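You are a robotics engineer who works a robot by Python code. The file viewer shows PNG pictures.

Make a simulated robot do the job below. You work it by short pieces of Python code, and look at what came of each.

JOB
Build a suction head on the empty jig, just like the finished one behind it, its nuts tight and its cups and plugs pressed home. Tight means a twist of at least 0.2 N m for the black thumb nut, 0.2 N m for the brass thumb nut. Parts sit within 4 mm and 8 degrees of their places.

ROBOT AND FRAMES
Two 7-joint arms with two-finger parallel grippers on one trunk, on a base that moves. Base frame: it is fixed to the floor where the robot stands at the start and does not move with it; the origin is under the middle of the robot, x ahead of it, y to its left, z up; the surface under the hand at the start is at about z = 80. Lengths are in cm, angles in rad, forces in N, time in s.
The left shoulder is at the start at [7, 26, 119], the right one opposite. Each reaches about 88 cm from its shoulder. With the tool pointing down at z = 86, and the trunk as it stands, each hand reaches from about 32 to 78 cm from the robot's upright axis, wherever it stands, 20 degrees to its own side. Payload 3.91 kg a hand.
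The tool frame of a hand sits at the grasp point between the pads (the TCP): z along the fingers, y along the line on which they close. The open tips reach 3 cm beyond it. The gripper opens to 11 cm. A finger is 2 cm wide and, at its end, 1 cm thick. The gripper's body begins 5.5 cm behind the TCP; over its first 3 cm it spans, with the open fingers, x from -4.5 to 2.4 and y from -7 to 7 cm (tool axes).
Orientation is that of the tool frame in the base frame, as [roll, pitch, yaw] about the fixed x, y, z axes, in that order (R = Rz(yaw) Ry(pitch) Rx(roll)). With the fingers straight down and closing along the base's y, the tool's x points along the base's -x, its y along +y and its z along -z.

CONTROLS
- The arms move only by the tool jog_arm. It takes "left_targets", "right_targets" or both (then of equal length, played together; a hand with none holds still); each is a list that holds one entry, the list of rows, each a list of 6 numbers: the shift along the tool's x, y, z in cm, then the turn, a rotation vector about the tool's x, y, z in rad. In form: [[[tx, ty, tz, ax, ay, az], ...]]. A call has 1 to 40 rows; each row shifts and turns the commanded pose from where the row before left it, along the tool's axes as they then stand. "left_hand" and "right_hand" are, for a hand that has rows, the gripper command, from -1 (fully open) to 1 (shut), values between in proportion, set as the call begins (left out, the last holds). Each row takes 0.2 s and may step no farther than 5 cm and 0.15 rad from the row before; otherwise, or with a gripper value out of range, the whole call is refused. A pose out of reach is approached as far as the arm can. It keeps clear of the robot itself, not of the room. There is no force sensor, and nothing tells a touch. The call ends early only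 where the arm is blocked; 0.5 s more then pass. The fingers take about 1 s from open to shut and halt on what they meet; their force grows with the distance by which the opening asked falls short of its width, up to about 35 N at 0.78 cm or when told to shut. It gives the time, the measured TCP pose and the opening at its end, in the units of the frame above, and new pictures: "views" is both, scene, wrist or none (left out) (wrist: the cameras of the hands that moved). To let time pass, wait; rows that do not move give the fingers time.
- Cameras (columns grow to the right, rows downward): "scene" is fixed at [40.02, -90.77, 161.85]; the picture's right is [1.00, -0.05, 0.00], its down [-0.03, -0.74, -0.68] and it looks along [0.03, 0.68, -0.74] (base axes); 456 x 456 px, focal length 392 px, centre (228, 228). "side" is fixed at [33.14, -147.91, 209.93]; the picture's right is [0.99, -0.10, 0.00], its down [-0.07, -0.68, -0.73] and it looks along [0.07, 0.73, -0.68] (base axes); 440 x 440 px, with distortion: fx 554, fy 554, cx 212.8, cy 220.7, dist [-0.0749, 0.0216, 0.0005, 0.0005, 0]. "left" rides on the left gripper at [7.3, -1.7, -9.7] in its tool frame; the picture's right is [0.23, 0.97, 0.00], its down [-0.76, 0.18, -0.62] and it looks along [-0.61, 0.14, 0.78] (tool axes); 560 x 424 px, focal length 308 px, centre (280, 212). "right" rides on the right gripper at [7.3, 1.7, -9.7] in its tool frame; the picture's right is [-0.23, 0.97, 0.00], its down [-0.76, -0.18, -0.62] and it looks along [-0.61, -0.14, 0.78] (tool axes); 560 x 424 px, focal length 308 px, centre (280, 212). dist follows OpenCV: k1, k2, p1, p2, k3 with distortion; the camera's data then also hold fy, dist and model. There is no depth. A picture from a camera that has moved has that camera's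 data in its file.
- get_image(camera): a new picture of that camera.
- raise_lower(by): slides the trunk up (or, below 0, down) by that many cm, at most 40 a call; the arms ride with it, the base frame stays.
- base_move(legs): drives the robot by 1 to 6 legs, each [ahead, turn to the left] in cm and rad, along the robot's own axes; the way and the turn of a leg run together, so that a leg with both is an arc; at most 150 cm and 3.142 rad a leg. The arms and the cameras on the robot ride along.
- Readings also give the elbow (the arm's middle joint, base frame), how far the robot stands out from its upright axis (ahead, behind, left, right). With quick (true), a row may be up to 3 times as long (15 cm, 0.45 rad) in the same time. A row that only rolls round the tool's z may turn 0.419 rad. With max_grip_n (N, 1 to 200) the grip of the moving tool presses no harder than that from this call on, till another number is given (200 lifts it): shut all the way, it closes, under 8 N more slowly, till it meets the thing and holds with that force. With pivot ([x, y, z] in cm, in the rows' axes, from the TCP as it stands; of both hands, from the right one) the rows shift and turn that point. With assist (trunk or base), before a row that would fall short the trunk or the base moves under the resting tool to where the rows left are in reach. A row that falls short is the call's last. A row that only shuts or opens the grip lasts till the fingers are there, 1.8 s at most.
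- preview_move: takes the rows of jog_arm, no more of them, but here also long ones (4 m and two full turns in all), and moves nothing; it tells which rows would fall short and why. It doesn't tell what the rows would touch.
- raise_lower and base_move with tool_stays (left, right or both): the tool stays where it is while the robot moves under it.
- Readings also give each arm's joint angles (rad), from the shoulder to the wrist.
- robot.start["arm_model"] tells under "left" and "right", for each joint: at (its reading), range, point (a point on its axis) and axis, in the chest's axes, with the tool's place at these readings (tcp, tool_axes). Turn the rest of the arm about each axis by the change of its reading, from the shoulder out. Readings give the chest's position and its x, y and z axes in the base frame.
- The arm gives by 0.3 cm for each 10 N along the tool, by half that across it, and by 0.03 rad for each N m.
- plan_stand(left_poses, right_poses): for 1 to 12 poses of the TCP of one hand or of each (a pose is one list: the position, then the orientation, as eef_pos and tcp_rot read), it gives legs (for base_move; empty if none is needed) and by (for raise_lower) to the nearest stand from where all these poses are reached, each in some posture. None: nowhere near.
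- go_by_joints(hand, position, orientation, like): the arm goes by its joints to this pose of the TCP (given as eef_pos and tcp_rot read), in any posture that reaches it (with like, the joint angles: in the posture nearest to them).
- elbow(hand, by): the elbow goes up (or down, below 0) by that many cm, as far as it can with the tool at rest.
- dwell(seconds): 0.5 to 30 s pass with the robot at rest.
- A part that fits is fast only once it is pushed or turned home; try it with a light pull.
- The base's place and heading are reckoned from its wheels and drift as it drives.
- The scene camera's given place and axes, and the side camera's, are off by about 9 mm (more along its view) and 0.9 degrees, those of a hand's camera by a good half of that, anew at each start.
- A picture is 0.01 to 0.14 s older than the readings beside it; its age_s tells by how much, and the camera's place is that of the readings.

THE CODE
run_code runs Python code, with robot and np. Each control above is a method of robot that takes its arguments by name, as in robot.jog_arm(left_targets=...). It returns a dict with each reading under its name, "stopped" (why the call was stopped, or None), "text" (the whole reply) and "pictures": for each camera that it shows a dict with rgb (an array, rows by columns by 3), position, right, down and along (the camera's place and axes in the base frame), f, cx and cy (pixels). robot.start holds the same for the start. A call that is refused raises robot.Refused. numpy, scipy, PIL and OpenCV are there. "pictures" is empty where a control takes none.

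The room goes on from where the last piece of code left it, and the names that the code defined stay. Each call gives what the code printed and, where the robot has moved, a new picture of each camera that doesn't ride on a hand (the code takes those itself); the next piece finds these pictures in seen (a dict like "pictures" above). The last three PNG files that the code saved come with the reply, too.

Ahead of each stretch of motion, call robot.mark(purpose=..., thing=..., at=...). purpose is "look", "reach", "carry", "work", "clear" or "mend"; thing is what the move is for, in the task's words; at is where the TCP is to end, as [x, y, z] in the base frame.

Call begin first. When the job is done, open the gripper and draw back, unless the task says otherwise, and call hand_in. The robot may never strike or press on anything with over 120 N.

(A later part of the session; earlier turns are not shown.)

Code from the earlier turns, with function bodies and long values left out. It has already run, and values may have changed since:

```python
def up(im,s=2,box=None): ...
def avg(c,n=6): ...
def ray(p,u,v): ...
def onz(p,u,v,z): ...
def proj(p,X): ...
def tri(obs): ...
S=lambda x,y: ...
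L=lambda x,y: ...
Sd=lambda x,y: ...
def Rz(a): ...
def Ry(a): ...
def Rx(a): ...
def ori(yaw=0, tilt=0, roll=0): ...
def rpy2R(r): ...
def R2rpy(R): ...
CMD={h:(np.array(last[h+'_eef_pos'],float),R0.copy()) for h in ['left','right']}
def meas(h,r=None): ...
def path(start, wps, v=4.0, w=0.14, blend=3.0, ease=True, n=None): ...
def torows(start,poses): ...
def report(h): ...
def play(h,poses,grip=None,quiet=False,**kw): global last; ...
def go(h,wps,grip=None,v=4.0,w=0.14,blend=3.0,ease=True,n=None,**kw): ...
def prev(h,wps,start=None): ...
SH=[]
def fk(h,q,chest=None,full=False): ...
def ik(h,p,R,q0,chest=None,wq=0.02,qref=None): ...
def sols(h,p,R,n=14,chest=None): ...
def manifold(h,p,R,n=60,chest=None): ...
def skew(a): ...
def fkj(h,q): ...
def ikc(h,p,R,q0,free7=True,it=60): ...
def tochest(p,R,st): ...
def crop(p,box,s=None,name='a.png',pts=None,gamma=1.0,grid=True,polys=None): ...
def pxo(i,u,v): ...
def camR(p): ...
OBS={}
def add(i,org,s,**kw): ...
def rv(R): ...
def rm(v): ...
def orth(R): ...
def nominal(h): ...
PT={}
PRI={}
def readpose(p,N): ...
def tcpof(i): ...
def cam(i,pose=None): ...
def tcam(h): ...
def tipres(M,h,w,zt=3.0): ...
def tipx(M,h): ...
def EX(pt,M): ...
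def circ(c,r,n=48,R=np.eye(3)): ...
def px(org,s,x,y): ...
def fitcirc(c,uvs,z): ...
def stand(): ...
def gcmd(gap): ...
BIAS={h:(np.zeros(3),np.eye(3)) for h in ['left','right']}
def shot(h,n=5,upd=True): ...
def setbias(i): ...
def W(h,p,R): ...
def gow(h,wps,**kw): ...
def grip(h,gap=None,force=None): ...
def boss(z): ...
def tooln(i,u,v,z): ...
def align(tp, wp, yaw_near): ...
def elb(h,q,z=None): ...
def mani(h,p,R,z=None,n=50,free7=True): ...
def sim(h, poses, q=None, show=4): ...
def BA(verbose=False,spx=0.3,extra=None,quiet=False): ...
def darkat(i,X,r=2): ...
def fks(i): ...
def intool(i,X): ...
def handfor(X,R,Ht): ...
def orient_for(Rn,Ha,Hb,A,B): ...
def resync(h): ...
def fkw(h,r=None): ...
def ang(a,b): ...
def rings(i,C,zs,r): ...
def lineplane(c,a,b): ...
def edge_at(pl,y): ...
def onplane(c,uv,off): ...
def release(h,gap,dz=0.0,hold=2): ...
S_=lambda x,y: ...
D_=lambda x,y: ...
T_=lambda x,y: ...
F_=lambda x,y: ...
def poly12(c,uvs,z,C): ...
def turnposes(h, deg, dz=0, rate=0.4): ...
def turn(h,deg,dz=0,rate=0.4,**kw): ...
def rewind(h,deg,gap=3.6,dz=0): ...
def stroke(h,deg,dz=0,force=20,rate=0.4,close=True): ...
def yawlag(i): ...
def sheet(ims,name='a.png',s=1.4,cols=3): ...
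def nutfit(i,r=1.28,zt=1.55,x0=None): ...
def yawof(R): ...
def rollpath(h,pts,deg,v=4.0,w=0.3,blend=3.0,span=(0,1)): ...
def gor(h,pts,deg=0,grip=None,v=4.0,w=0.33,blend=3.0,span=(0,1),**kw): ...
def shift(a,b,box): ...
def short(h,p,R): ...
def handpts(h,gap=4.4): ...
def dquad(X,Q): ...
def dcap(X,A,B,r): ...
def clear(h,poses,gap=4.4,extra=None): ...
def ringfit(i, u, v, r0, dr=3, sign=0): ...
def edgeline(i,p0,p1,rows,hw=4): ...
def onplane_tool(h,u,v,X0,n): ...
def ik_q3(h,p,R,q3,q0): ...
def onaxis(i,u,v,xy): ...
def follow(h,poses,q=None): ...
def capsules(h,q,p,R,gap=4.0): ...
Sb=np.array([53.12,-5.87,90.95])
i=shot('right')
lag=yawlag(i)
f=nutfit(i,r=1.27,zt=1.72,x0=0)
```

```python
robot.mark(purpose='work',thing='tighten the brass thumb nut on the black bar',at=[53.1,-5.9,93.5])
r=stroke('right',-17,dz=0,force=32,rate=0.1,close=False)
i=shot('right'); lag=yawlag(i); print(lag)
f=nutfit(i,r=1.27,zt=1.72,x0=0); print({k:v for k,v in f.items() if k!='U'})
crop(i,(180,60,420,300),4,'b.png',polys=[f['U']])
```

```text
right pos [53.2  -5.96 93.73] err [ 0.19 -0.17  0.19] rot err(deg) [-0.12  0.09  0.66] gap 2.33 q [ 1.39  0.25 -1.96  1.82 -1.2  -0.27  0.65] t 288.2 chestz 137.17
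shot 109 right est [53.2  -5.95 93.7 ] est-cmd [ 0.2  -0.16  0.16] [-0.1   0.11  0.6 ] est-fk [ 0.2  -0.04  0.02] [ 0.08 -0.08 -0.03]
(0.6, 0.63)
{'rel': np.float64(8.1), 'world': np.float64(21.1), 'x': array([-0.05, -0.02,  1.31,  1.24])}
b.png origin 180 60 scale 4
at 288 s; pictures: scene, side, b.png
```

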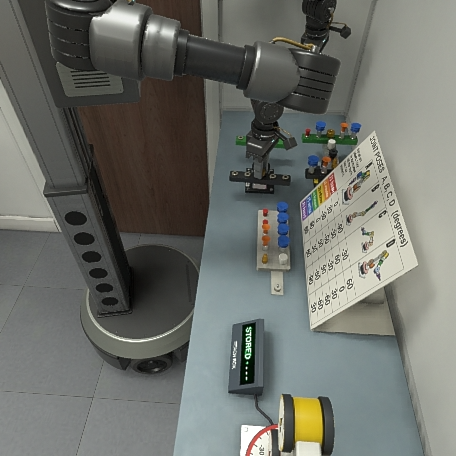

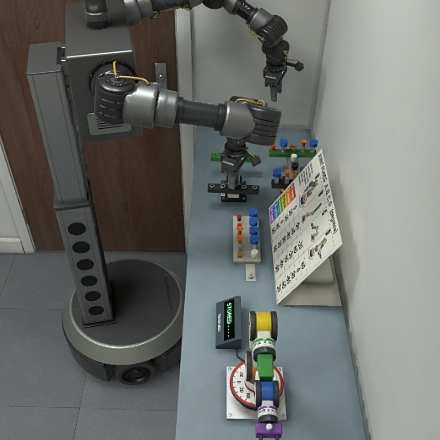

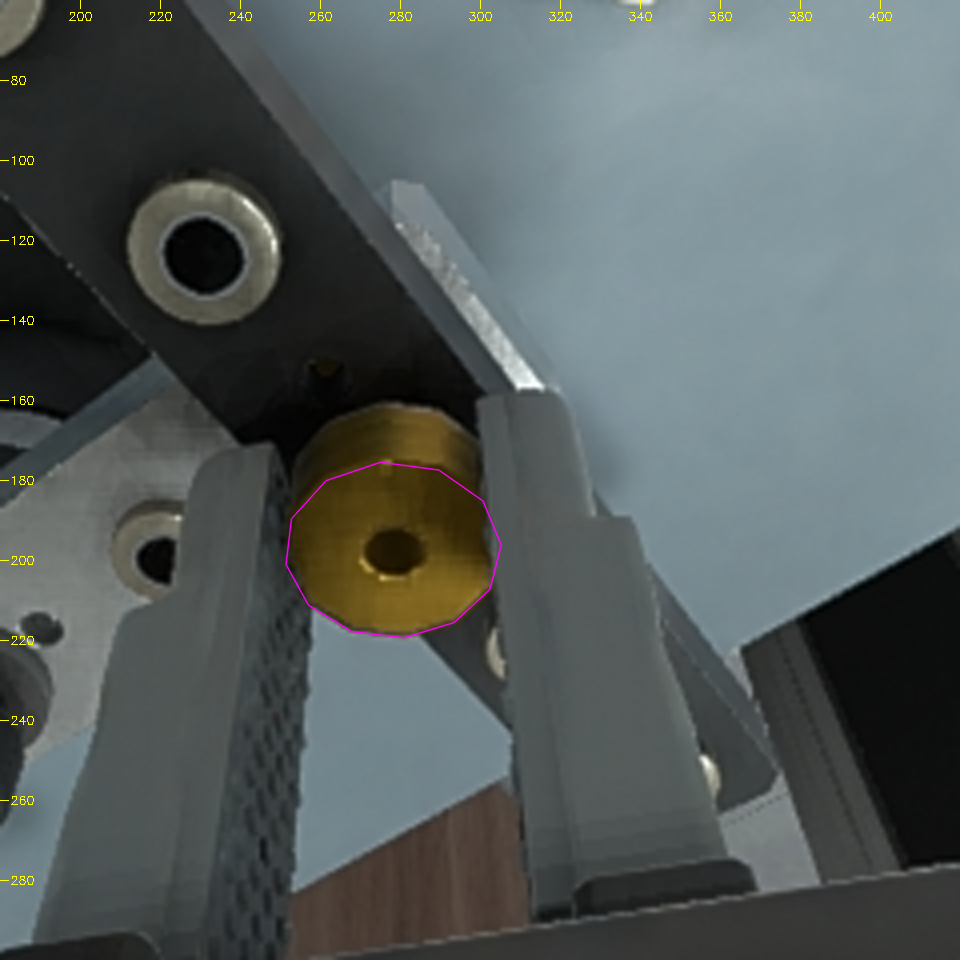

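```python
r=stroke('right',-8,dz=0,force=32,rate=0.1,close=False)
i=shot('right'); lag=yawlag(i); print(lag)
f=nutfit(i,r=1.27,zt=1.72,x0=0); print({k:v for k,v in f.items() if k!='U'})
crop(i,(180,60,420,300),4,'b.png',polys=[f['U']])
add(107,(180,60),4,KP3=(362,195),KP2=(417,685),KP1=(435,849),Q2=(91,440))
add(108,(180,60),4,KP3=(281,212),Q2=(117,502))
add(109,(180,60),4,KP3=(203,256))
PRI['KP1']=(90.05,0.05)
BA(['KP1','KP2','KP3','Q2'],quiet=True)
for j,(x,y) in {107:(395,551),108:(395,551),109:(394,552)}.items():
    print(j,onaxis(j,*px((180,60),4,x,y),Sb[:2]),tcpof(j)[0])
print(yawof(CMD['right'][1]))
```

```text
right pos [53.17 -5.96 93.73] err [ 0.16 -0.17  0.19] rot err(deg) [-0.05  0.08  0.63] gap 2.33 q [ 1.38  0.26 -1.94  1.82 -1.21 -0.28  0.79] t 289.2 chestz 137.18
shot 110 right est [53.13 -5.9  93.64] est-cmd [ 0.13 -0.11  0.11] [-0.07  0.06  0.56] est-fk [0.19 0.   0.01] [ 0.1  -0.   -0.02]
(0.56, 0.59)
{'rel': np.float64(9.3), 'world': np.float64(14.3), 'x': array([-0.06, -0.02,  1.32,  1.24])}
b.png origin 180 60 scale 4
rms px 0.17
 big 101 KP2 [-0.03  1.  ]
 big 102 KP2 [-0.09  0.93]
KP1 [46.04 -4.82 90.05] +- [0.08 0.03 0.05]
KP2 [49.58 -5.35 90.02] +- [0.02 0.02 0.03]
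KP3 [56.62 -6.37 89.91] +- [0.05 0.03 0.15]
Q2 [53.74 -1.71 88.48] +- [0.01 0.01 0.03]
107 [53.12 -5.87 91.69] [53.23 -5.87 93.55]
108 [53.11 -5.89 91.74] [53.22 -5.91 93.6 ]
109 [53.1  -5.89 91.78] [53.22 -5.98 93.68]
139.37349611145493
at 289 s; pictures: scene, side, b.png
```

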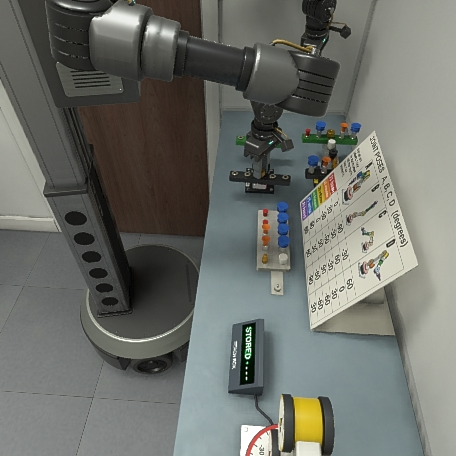

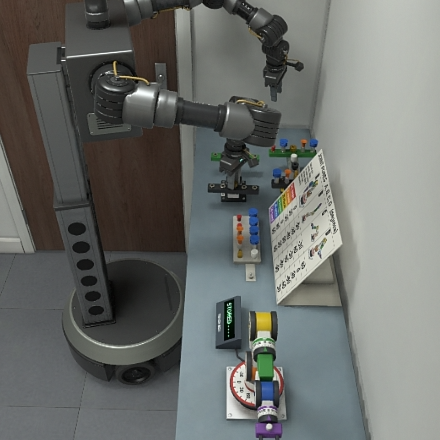

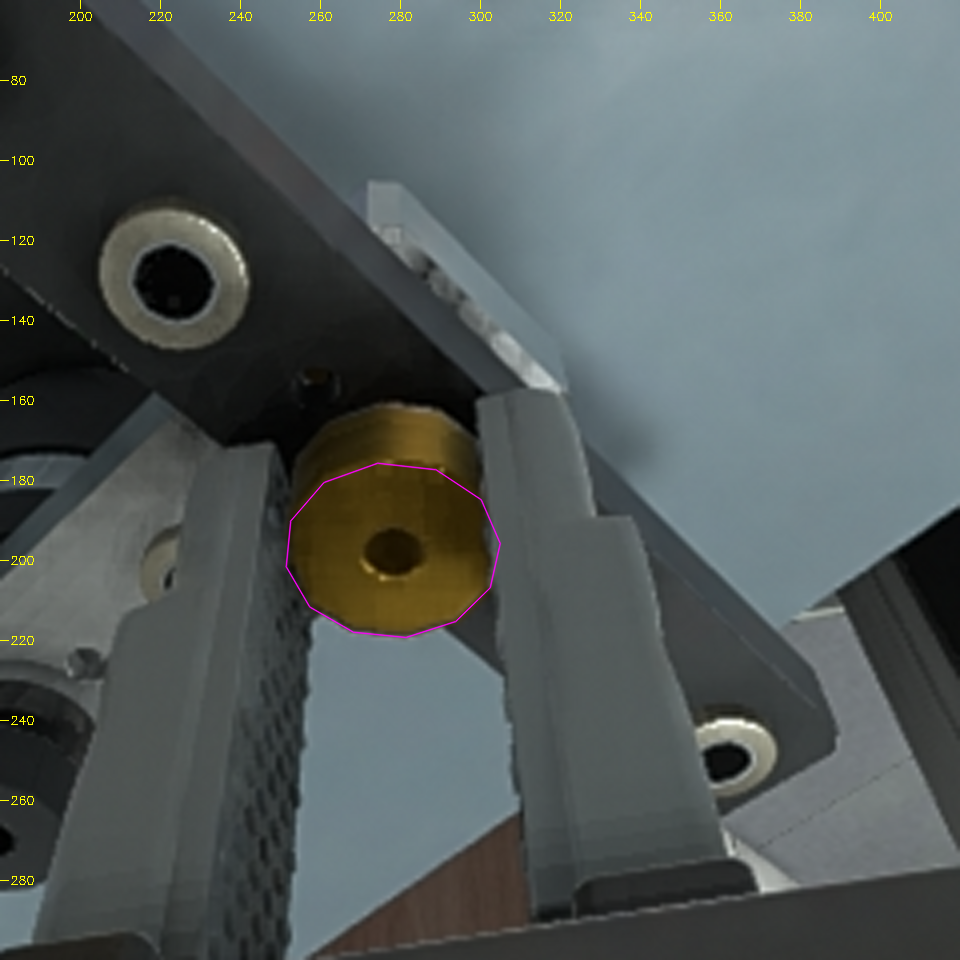

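```python
ims=[]
for k in range(3):
    r=stroke('right',-20,dz=0,force=30,rate=0.12,close=False)
    i=shot('right'); lag=yawlag(i); print(lag)
    f=nutfit(i,r=1.27,zt=1.85,x0=0); print({k:v for k,v in f.items() if k!='U'})
    crop(i,(220,140,340,260),8,'a%d.png'%k,polys=[f['U']])
    if abs(f['rel']-9)>3.5 or lag[0]>1.05: break
```

```text
right pos [53.13 -5.94 93.6 ] err [ 0.12 -0.15  0.06] rot err(deg) [-0.13  0.03  0.58] gap 2.33 q [ 1.35  0.27 -1.89  1.82 -1.25 -0.3   1.13] t 290.4 chestz 137.18
shot 111 right est [53.08 -5.94 93.63] est-cmd [ 0.07 -0.15  0.09] [-0.08  0.08  0.57] est-fk [ 0.17 -0.03 -0.  ] [ 0.08 -0.09 -0.04]
(0.57, 0.61)
{'rel': np.float64(8.3), 'world': np.float64(23.3), 'x': array([-0.1 , -0.02,  1.29,  1.28])}
a0.png origin 220 140 scale 8
right pos [53.12 -5.96 93.59] err [ 0.11 -0.17  0.05] rot err(deg) [-0.09  0.15  0.93] gap 2.33 q [ 1.36  0.26 -1.92  1.82 -1.22 -0.29  1.47] t 291.4 chestz 137.25
shot 112 right est [53.06 -5.9  93.66] est-cmd [ 0.06 -0.12  0.12] [-0.06  0.07  0.9 ] est-fk [ 0.1  -0.02  0.06] [-0.06 -0.1   0.05]
(0.9, 0.85)
{'rel': np.float64(9.8), 'world': np.float64(5.1), 'x': array([-0.1 , -0.01,  1.29,  1.28])}
a1.png origin 220 140 scale 8
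right pos [53.08 -5.96 93.59] err [ 0.07 -0.17  0.05] rot err(deg) [-0.01  0.13  1.1 ] gap 2.34 q [ 1.39  0.25 -1.96  1.82 -1.19 -0.28  1.83] t 292.4 chestz 137.24
shot 113 right est [53.07 -5.96 93.59] est-cmd [ 0.06 -0.18  0.06] [-0.03  0.1   1.05] est-fk [ 0.08 -0.06 -0.06] [ 0.08  0.   -0.07]
(1.05, 1.12)
{'rel': np.float64(12.2), 'world': np.float64(17.6), 'x': array([-0.08, -0.03,  1.28,  1.28])}
a2.png origin 220 140 scale 8
at 292 s; pictures: scene, side, a0.png, a1.png, a2.png
```

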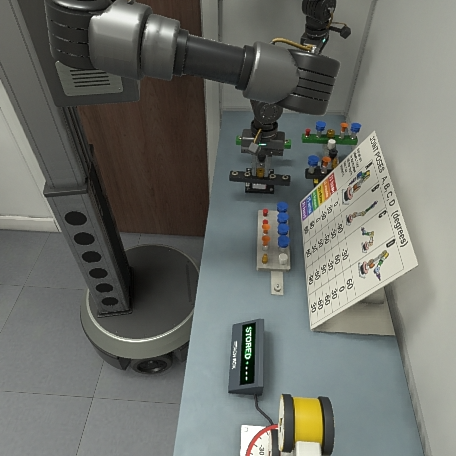

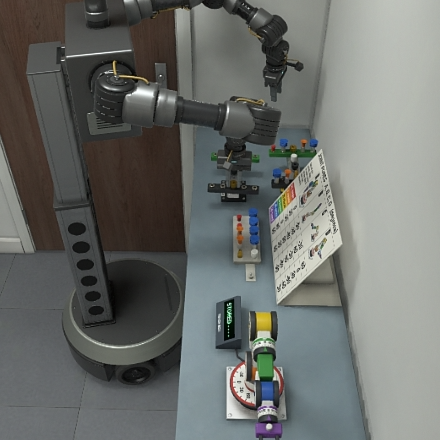

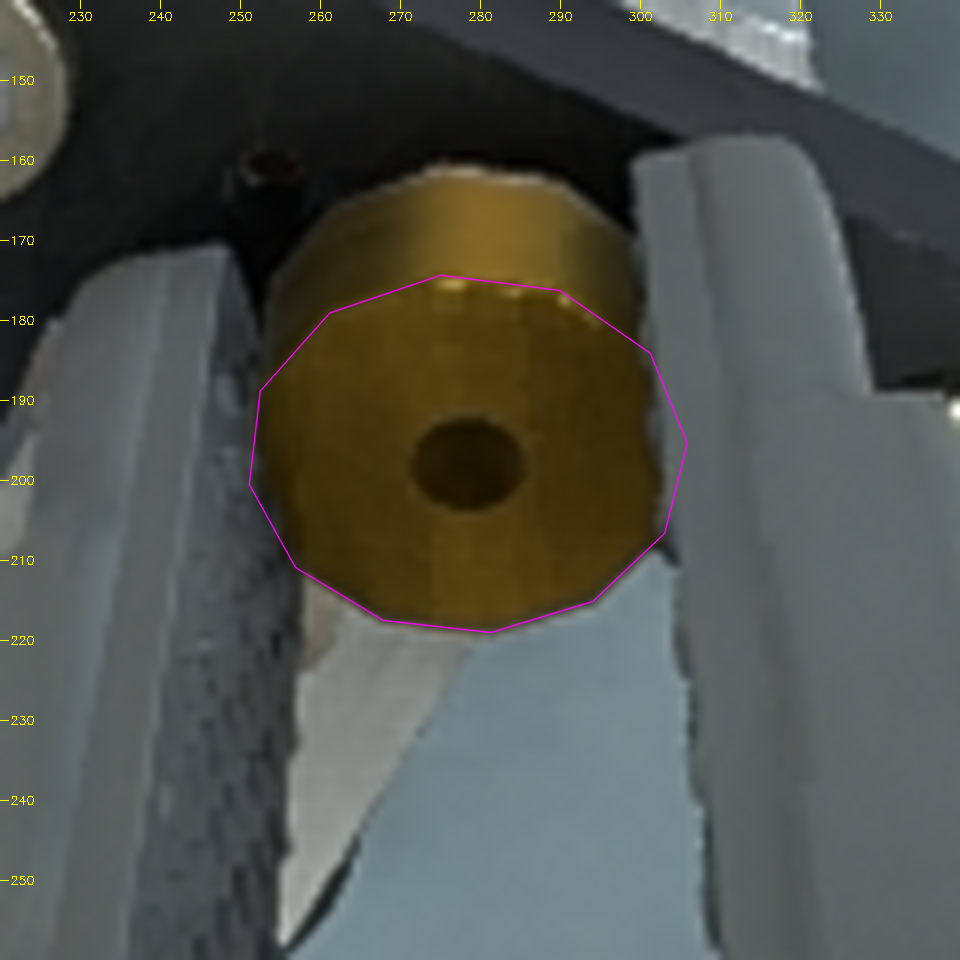

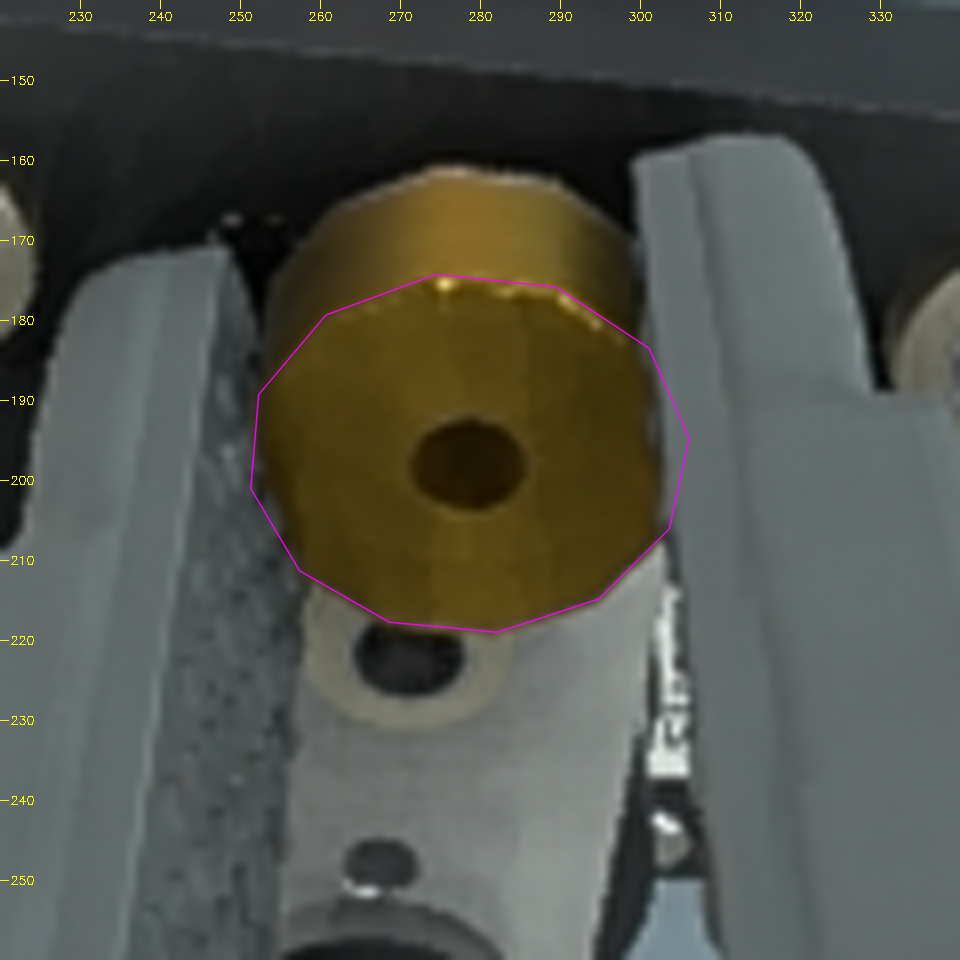

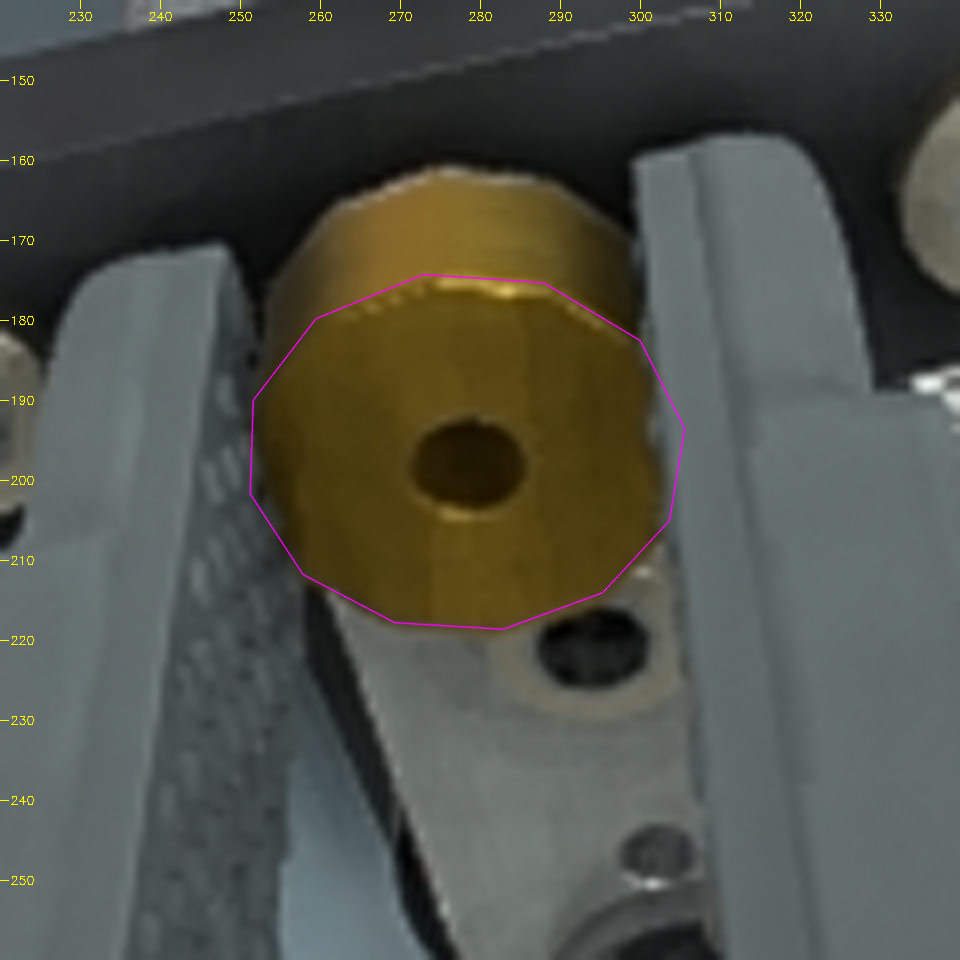

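```python
for h in ('left','right'):
    print(h,[(i,yawlag(i)[0]) for i,p in enumerate(SH) if p['cam']==h and 'q' in p and 'cmd' in p])
# views of tray items so far
for i,p in enumerate(SH):
    if p['cam'] in('left','right'):
        c=cam(i); X=np.array([PT['O1']-[0,0,2],PT['TB']-[0,0,1],PT['R2']]); d=(X-c['position'])@c['along']; U=proj(c,X)
        ok=(d>0)&(U[:,0]>0)&(U[:,0]<560)&(U[:,1]>0)&(U[:,1]<260)
        if ok.sum()>=2: print(i,p['cam'],np.round(c['position'],0),d.round(0),U.round(0).tolist())
```

```text
left [(8, 0.17), (11, -0.18), (12, -0.01), (13, -0.02), (14, -0.22), (15, 0.25), (16, 0.14), (17, 0.17), (18, 0.04), (19, -0.2), (20, 0.11), (21, 0.05), (22, -0.05), (23, 0.14), (24, -0.22), (25, -0.24), (26, 0.01), (27, 0.21), (42, 0.05), (43, 0.11), (44, 0.12), (45, 0.06), (46, -0.11), (47, -0.08), (48, -0.17), (49, 0.12), (50, -0.01), (51, 0.17), (52, 0.07), (53, 0.47), (54, 0.19), (55, -0.16), (56, 0.35), (57, -0.16), (58, -0.06), (59, 0.12), (60, -0.04), (61, 0.4), (62, 0.09), (63, 0.4), (64, 0.35), (65, 0.6), (66, 1.13), (67, 0.29), (84, 0.16), (85, 0.37), (86, 0.36), (87, -0.02), (88, 0.1), (89, 0.14), (90, 0.01), (91, -0.07), (92, 0.04), (93, 0.19), (94, 0.42), (95, 0.25), (96, 0.36), (97, 0.62), (98, 0.94)]
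right [(28, 0.03), (29, -0.03), (30, -0.03), (31, -0.24), (32, 0.1), (33, 0.04), (34, 0.03), (35, -0.35), (36, -0.39), (37, -0.4), (38, 0.02), (39, 0.04), (40, -0.02), (41, 0.05), (68, 0.01), (69, -0.05), (70, -0.13), (71, -0.27), (72, -0.44), (73, -0.42), (74, -0.24), (75, -0.35), (76, -0.03), (77, 0.19), (78, -0.4), (79, -0.01), (80, -0.07), (81, -0.09), (82, -0.11), (83, 0.06), (99, -0.06), (100, -0.03), (101, -0.33), (102, -0.28), (103, -0.3), (104, -0.37), (105, 0.07), (106, 0.02), (107, 0.02), (108, 0.24), (109, 0.6), (110, 0.57), (111, 0.57), (112, 0.9), (113, 1.05)]
2 left [ 24.   1. 126.] [47. 47. 50.] [[66.0, 146.0], [38.0, 136.0], [151.0, 169.0]]
3 right [ 28. -37. 118.] [41. 41. 40.] [[402.0, 183.0], [369.0, 184.0], [499.0, 172.0]]
4 left [ 34.   4. 135.] [46. 45. 49.] [[48.0, 35.0], [18.0, 20.0], [136.0, 73.0]]
5 right [ 41. -33. 127.] [41. 41. 41.] [[343.0, 74.0], [311.0, 73.0], [437.0, 72.0]]
28 right [ 43. -34. 110.] [28. 26. 36.] [[208.0, 130.0], [189.0, 80.0], [251.0, 228.0]]
79 right [ 52.  -9. 108.] [26. 27. 25.] [[125.0, 226.0], [87.0, 234.0], [268.0, 193.0]]
80 right [ 53.  -4. 107.] [27. 28. 25.] [[70.0, 241.0], [34.0, 248.0], [208.0, 209.0]]
81 right [ 53.  -4. 105.] [25. 26. 23.] [[51.0, 248.0], [12.0, 256.0], [200.0, 214.0]]
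82 right [ 53.  -4. 104.] [23. 24. 22.] [[36.0, 254.0], [-4.0, 262.0], [193.0, 218.0]]
101 right [ 46.  -2. 105.] [28. 29. 25.] [[82.0, 212.0], [50.0, 222.0], [205.0, 163.0]]
102 right [ 46.  -2. 104.] [27. 28. 24.] [[74.0, 226.0], [41.0, 235.0], [201.0, 177.0]]
at 292 s; pictures: none, as the robot has not moved
```

```python
crop(28,(100,30,320,270),4,'a.png')
crop(82,(0,170,240,370),4,'b.png')
crop(102,(0,130,260,330),4,'c.png')
```

```text
a.png origin 100 30 scale 4
b.png origin 0 170 scale 4
c.png origin 0 130 scale 4
at 292 s; pictures: a.png, b.png, c.png
```

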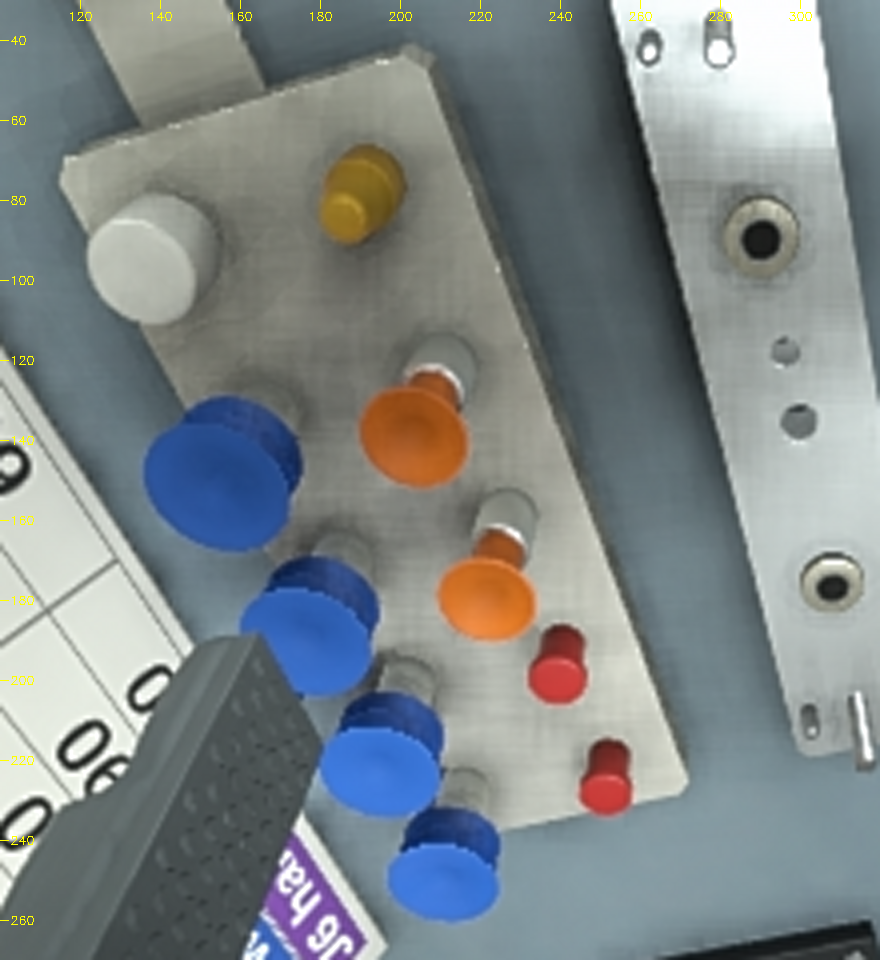

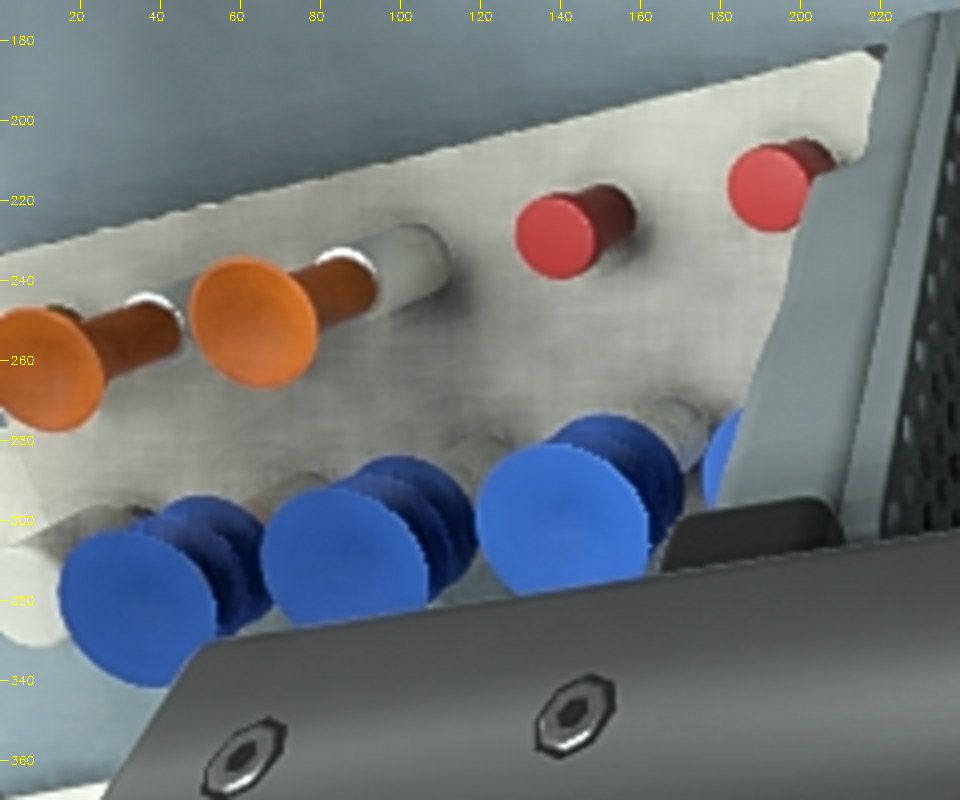

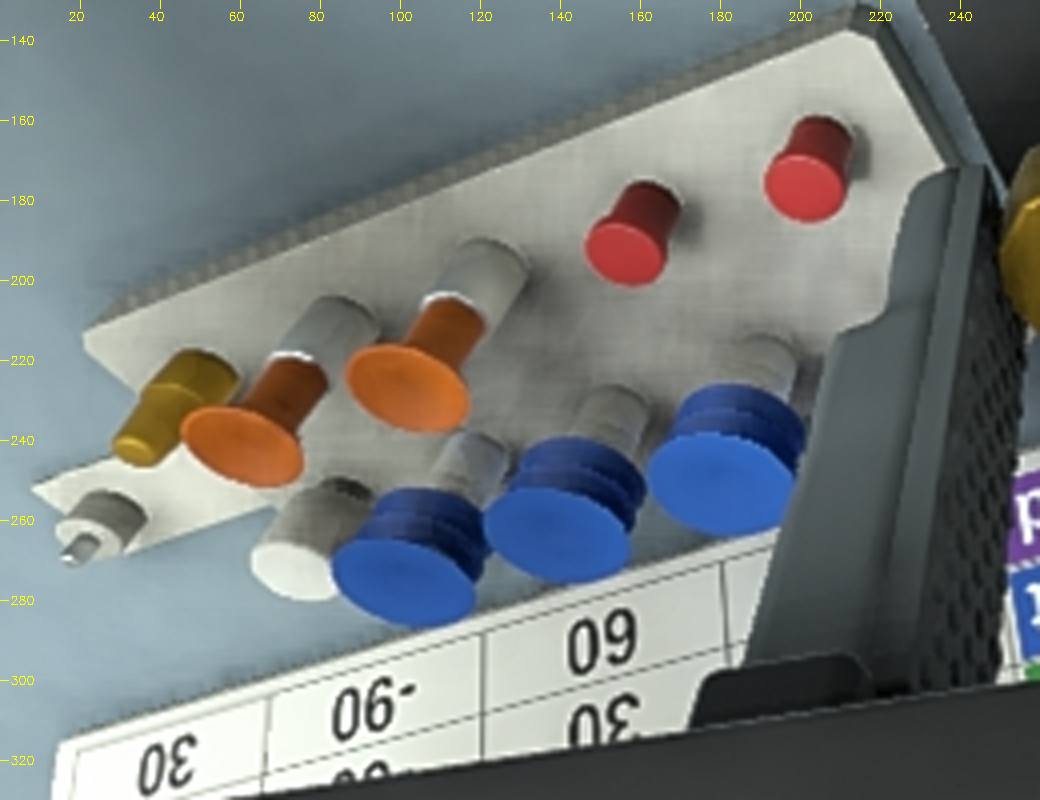

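```python
add(102,(0,130),4,R2=(805,186),R1=(626,253),O2=(409,388),O1=(243,446),C4=(725,483),C3=(558,535),C2=(404,582))
add(82,(0,170),4,R1=(555,236),O2=(253,321),C1=(138,607))
BA(['R1','R2','O1','O2','C1','C2','C3','C4','TB','TW'],quiet=True)
PROF={'C':[(85.42,1.57),(84.6,1.45),(83.8,1.45),(83.1,0.8),(81.0,0.8)],'O':[(85.4,1.25),(83.0,0.62),(83.0,0.8),(81.0,0.8)],'R':[(82.97,0.79),(81.0,0.65)],'TB':[(83.88,0.42),(83.5,0.58),(82.3,0.85),(81.0,0.85)],'TW':[(83.76,1.2),(81.6,1.2),(81.0,0.8)]}
def ov(i,keys): 
    return [proj(cam(i),circ([PT[k][0],PT[k][1],z],r)) for k in keys for z,r in PROF[k if k in PROF else k[0]]]
crop(102,(15,170,145,295),8,'a.png',polys=ov(102,['O2','C2','TB','TW']))
crop(102,(110,150,230,275),8,'b.png',polys=ov(102,['R1','C4']))
crop(28,(110,55,230,175),8,'c.png',polys=ov(28,['TB','TW','O1']))
```

```text
rms px 1.33
 big 4 C2 [-9.74 -3.05]
 big 4 C3 [-12.35  -5.33]
 big 4 C4 [-13.35  -5.39]
 big 28 C3 [0.03 1.41]
 big 28 C4 [0.03 1.23]
 big 5 C3 [-2.58 -1.04]
 big 5 C4 [-3.4  -1.07]
 big 101 KP2 [0.02 0.97]
 big 102 KP2 [-0.22  0.85]
 big 102 C4 [16.66  0.08]
 big 102 C3 [15.96  0.09]
 big 102 C2 [18.    0.34]
R1 [ 53.9  -17.54  82.98] +- [0.02 0.02 0.04]
R2 [ 54.36 -13.33  82.98] +- [0.02 0.02 0.05]
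O1 [ 53.01 -25.86  85.41] +- [0.03 0.02 0.04]
O2 [ 53.46 -21.67  85.41] +- [0.02 0.02 0.04]
C1 [ 57.59 -26.36  85.4 ] +- [0.03 0.02 0.04]
C2 [ 57.16 -22.64  87.2 ] +- [0.1  0.05 0.09]
C3 [ 57.44 -19.02  87.22] +- [0.09 0.12 0.06]
C4 [ 57.83 -15.19  87.23] +- [0.09 0.13 0.06]
TB [ 52.55 -30.04  83.91] +- [0.03 0.03 0.05]
TW [ 57.08 -30.56  83.78] +- [0.03 0.02 0.04]
a.png origin 15 170 scale 8
b.png origin 110 150 scale 8
c.png origin 110 55 scale 8
at 292 s; pictures: a.png, b.png, c.png
```

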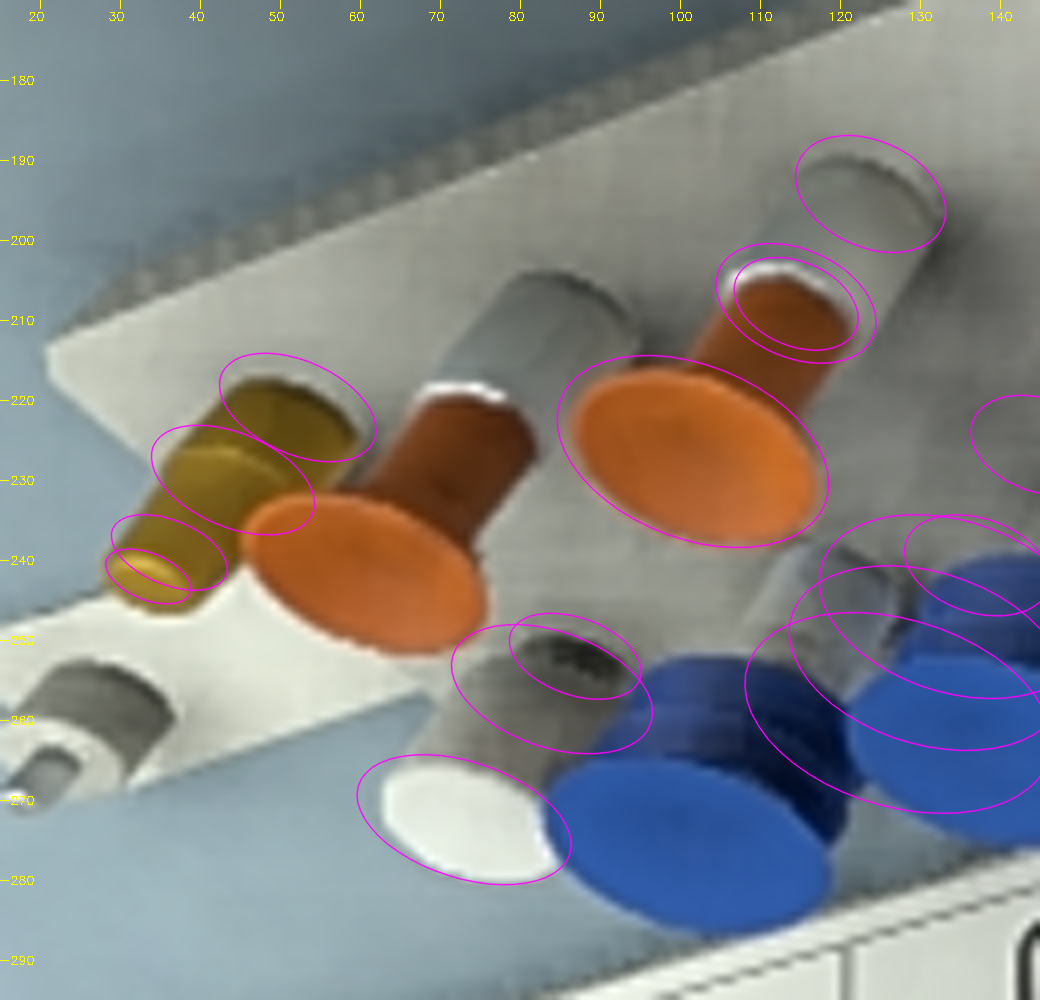

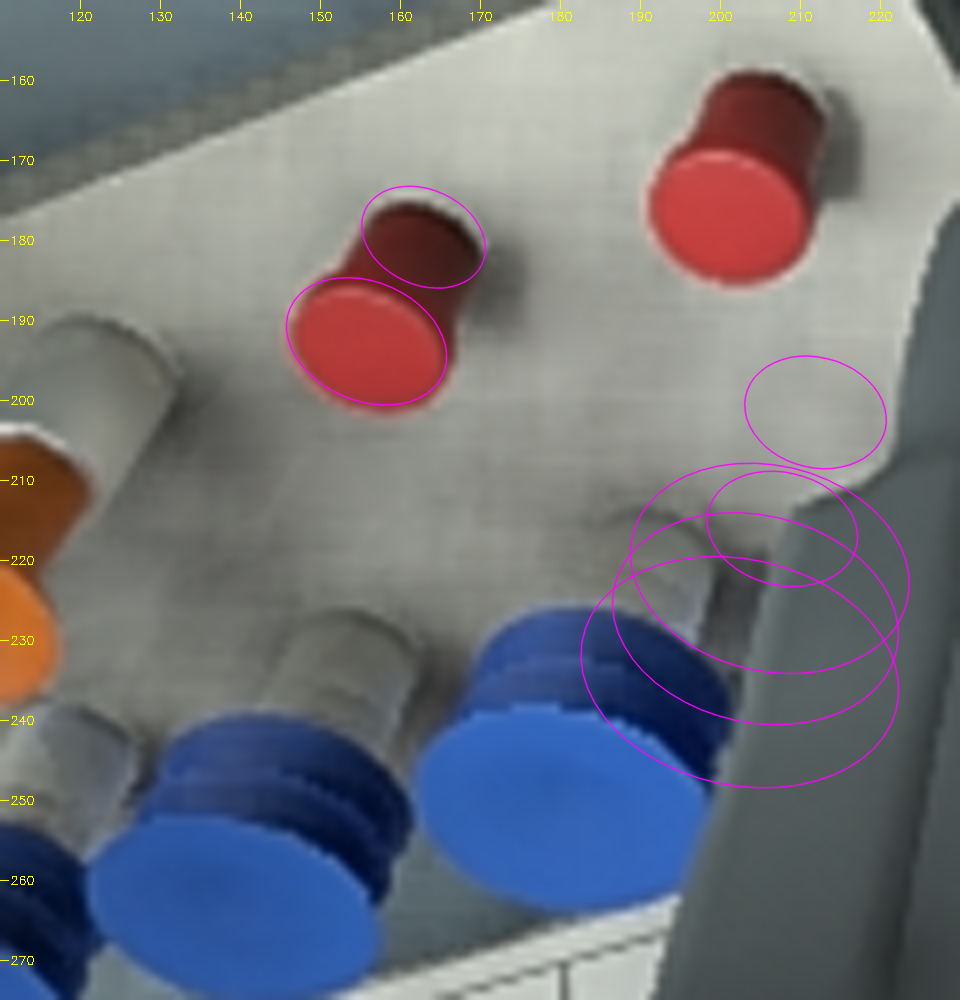

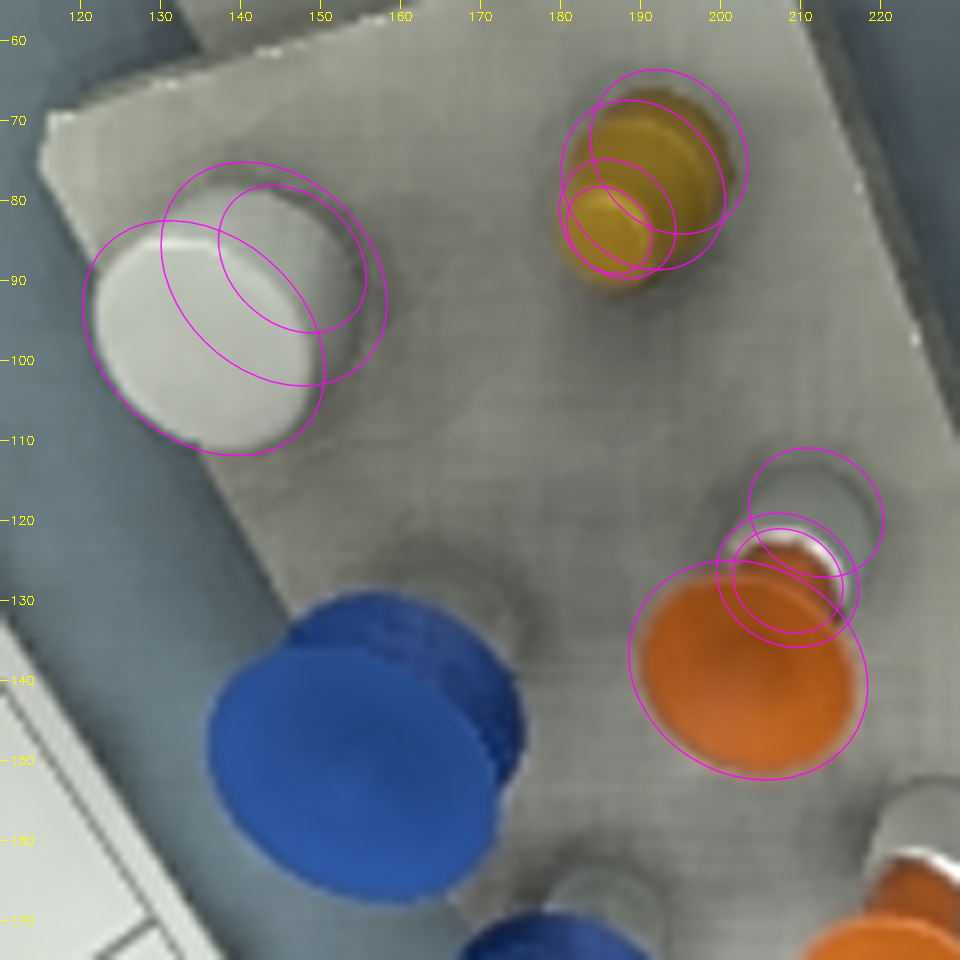

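```python
del OBS[(102,'C4')]
add(102,(0,130),4,C3=(725,483),C2=(558,535),C1=(404,582))
PT['C2']=np.array([57.98,-22.17,85.46]);PT['C3']=np.array([58.45,-17.99,85.43]);PT['C4']=np.array([58.9,-13.82,85.38])
BA(quiet=True);BA(['R1','R2','O1','O2','C1','C2','C3','C4','TB','TW'],quiet=True)
PROF={'C':[(85.42,1.57),(84.55,1.4),(83.7,1.4),(81.2,0.7)],'O':[(85.4,1.12),(83.0,0.57),(83.0,0.7),(81.2,0.7)],'R':[(82.97,0.78),(82.6,0.78),(81.2,0.6)],'TB':[(83.9,0.4),(83.7,0.5),(82.3,0.72),(81.2,0.72)],'TW':[(83.76,1.06),(81.7,1.06),(81.2,0.72)]}
crop(102,(15,170,145,295),8,'a.png',polys=ov(102,['O2','C1','TB','TW']))
crop(102,(110,150,230,275),8,'b.png',polys=ov(102,['R1','C3']))
```

```text
rms px 0.17
 big 101 KP2 [-0.07  0.98]
 big 102 KP2 [-0.    1.04]
rms px 0.17
 big 101 KP2 [-0.07  0.98]
 big 102 KP2 [-0.    1.04]
R1 [ 53.9  -17.54  82.98] +- [0.02 0.02 0.04]
R2 [ 54.35 -13.34  83.  ] +- [0.02 0.02 0.04]
O1 [ 52.99 -25.85  85.43] +- [0.02 0.02 0.04]
O2 [ 53.45 -21.67  85.42] +- [0.02 0.02 0.04]
C1 [ 57.58 -26.36  85.4 ] +- [0.02 0.02 0.04]
C2 [ 58.01 -22.17  85.42] +- [0.03 0.03 0.05]
C3 [ 58.49 -17.97  85.38] +- [0.03 0.02 0.04]
C4 [ 58.9  -13.82  85.38] +- [0.04 0.03 0.06]
TB [ 52.56 -30.03  83.88] +- [0.03 0.03 0.05]
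TW [ 57.09 -30.55  83.76] +- [0.03 0.02 0.04]
a.png origin 15 170 scale 8
b.png origin 110 150 scale 8
at 292 s; pictures: a.png, b.png
```

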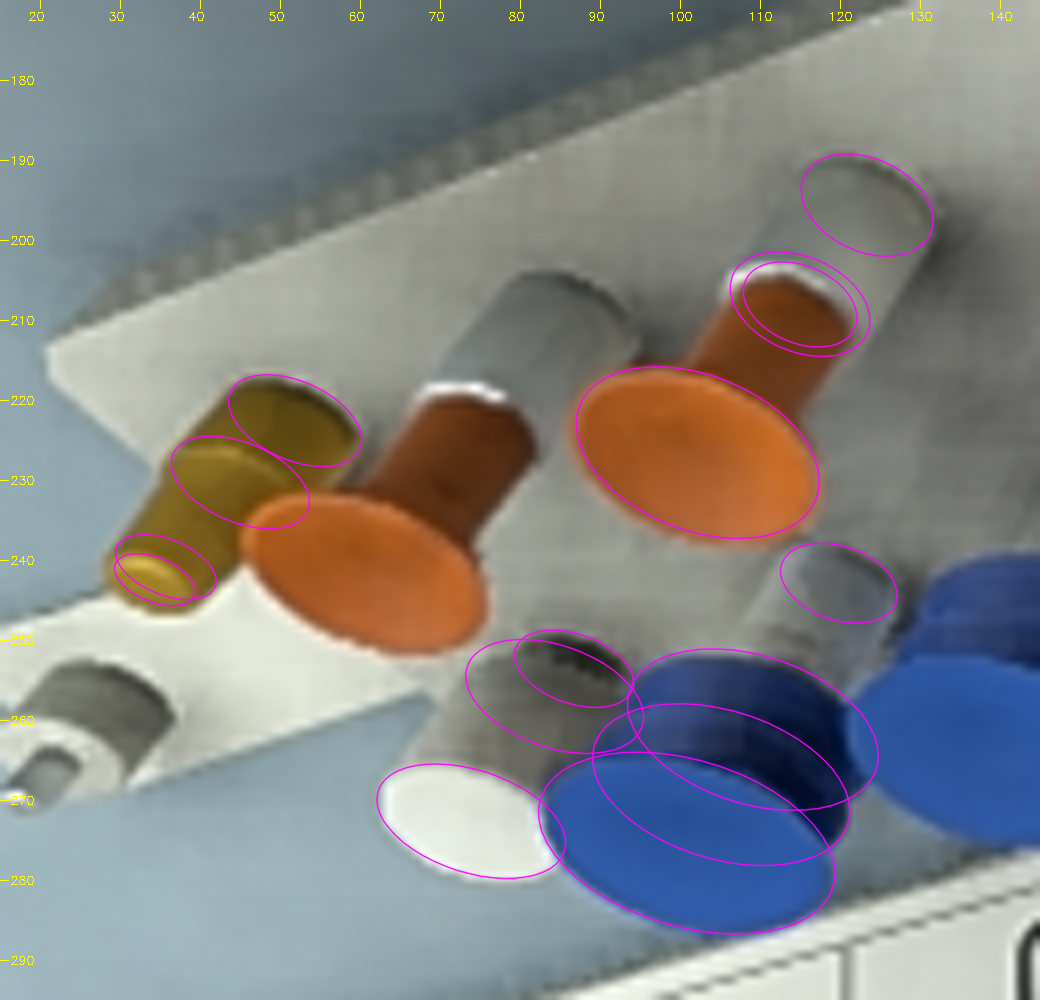

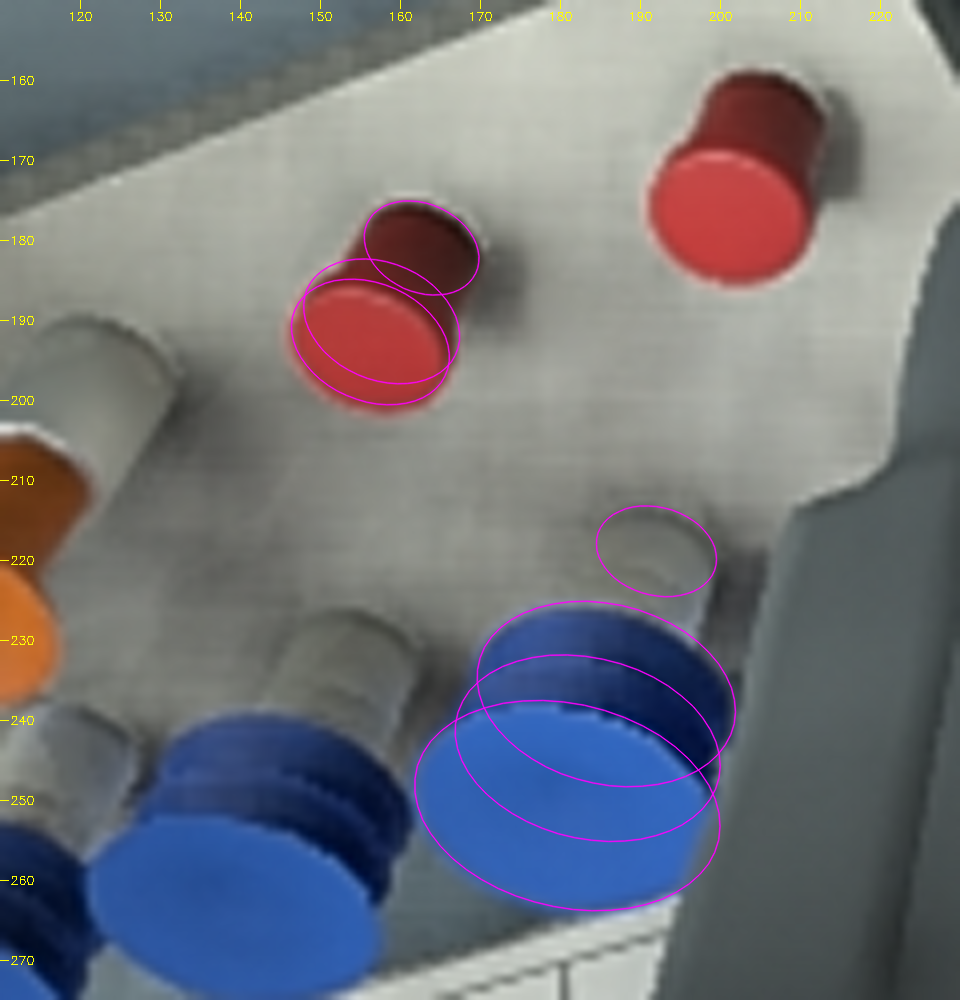

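```python
SHAPE={'C':[(0,-0.3,1.58),(-0.3,-1.9,1.42),(-1.9,-4.2,0.72)],'O':[(0,-0.5,1.14),(-0.5,-2.3,0.6),(-2.3,-4.2,0.72)],'R':[(0,-0.4,0.8),(-0.4,-1.75,0.62)],'TB':[(0,-1.4,0.52),(-1.4,-2.65,0.74)],'TW':[(0,-2.55,1.08)],'N':[(0,-2.1,1.3)]}
ITEM={k:(k if k in SHAPE else k[0],PT[k].copy()) for k in ['TB','TW','O1','O2','R1','R2','C1','C2','C3','C4']}
ITEM.update(NK=('N',PT['NK'].copy()),NG=('N',np.array([55.52,11.55,91.72])),NB=('N',np.array([53.12,-5.87,91.72])))
def fingerpts(gap):
    P_=[]
    for s in (-1,1):
        for z in np.arange(3,-5.6,-0.25):
            t=np.interp(-z,[-3,-0.7,-0.5,2,5.5],[1,1.1,1.6,2,2.5])
            for x in np.linspace(-1,1,5): P_+=[(x,s*(gap/2+t),z),(x,s*gap/2,z)]
            for x in (-1,1): P_+=[(x,s*(gap/2+t*f),z) for f in (.33,.66)]
    for x in np.linspace(-4.5,2.4,8):
        for y in np.linspace(-7,7,15): P_.append((x,y,-5.5))
    return np.array(P_)
def iclear(poses,gap,skip=()):
    F=fingerpts(gap); out={}
    for n,(p,R) in enumerate(poses):
        X=p+F@R.T
        for k,(kind,top) in ITEM.items():
            if k in skip: continue
            rad=np.hypot(*(X[:,:2]-top[:2]).T)
            for z1,z0,r in SHAPE[kind]:
                dz=np.maximum(X[:,2]-top[2]-z1,top[2]+z0-X[:,2]); dr=rad-r
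                d=np.where((dz>0)&(dr>0),np.hypot(dz,dr),np.maximum(dz,dr)).min()
                if k not in out or d<out[k][0]: out[k]=(round(float(d),2),n)
    print('items',{k:v for k,v in out.items() if v[0]<1.6})
p,R=CMD['right']; T=PT['TW']; Rg=ori(84)
iclear([(np.array([T[0],T[1],z]),Rg) for z in np.arange(90,84.9,-0.5)],3.2)
clear('right',[(np.array([T[0],T[1],85.0]),Rg)],3.2)
BIAS['right']=(np.array([0.1,-0.12,-0.05]),np.eye(3))
ps=path(CMD['right'],[(p+[0,0,4.5],R),W('right',(T[0]-0.5,T[1]+4,95.5),Rg),W('right',(T[0],T[1],89.3),Rg)],v=3.5)
clear('right',ps,3.4); iclear(ps,3.4,skip=('NB',)); sim('right',ps,show=100)
robot.mark(purpose='reach',thing='white silencer in the tray',at=[57.1,-30.6,85.0])
play('right',[(p,R)]+ps,grip=gcmd(3.3))
i=shot('right'); crop(i,(150,40,410,300),4,'a.png',polys=ov(i,['TW','TB','C1','O1']))
```

```text
items {'TB': (1.04, 10), 'TW': (0.52, 7)}
{'sign': (3.4, 0, [-1.0, -2.6, 3.0])}
{'sign': (5.6, 11, [-1.0, -2.7, 3.0])}
items {}
0 [53.01 -5.79 94.83] q [ 1.41  0.26 -1.94  1.85 -1.21 -0.26  1.87] elbow [ 56.69 -27.2  130.01] m 0.25 j5 e 0.00
11 [ 56.99 -30.43  89.35] q [ 1.34  0.83 -2.05  1.76 -0.95 -0.26  1.09] elbow [ 48.69 -47.58 129.67] m 0.51 j3 e 0.00
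elbow y range -47.584318888884034 -27.19959487723807
right pos [ 57.13 -30.82  89.64] err [ 0.14 -0.39  0.29] rot err(deg) [-0.22  0.06  0.2 ] gap 3.34 q [ 1.38  0.83 -2.1   1.76 -0.93 -0.25  1.1 ] t 296.0 chestz 137.14
shot 114 right est [ 57.18 -30.76  89.57] est-cmd [ 0.19 -0.33  0.22] [-0.19  0.06  0.23] est-fk [ 0.08 -0.07  0.14] [ 0.05  0.06 -0.  ]
a.png origin 150 40 scale 4
at 296 s; pictures: scene, side, a.png
```

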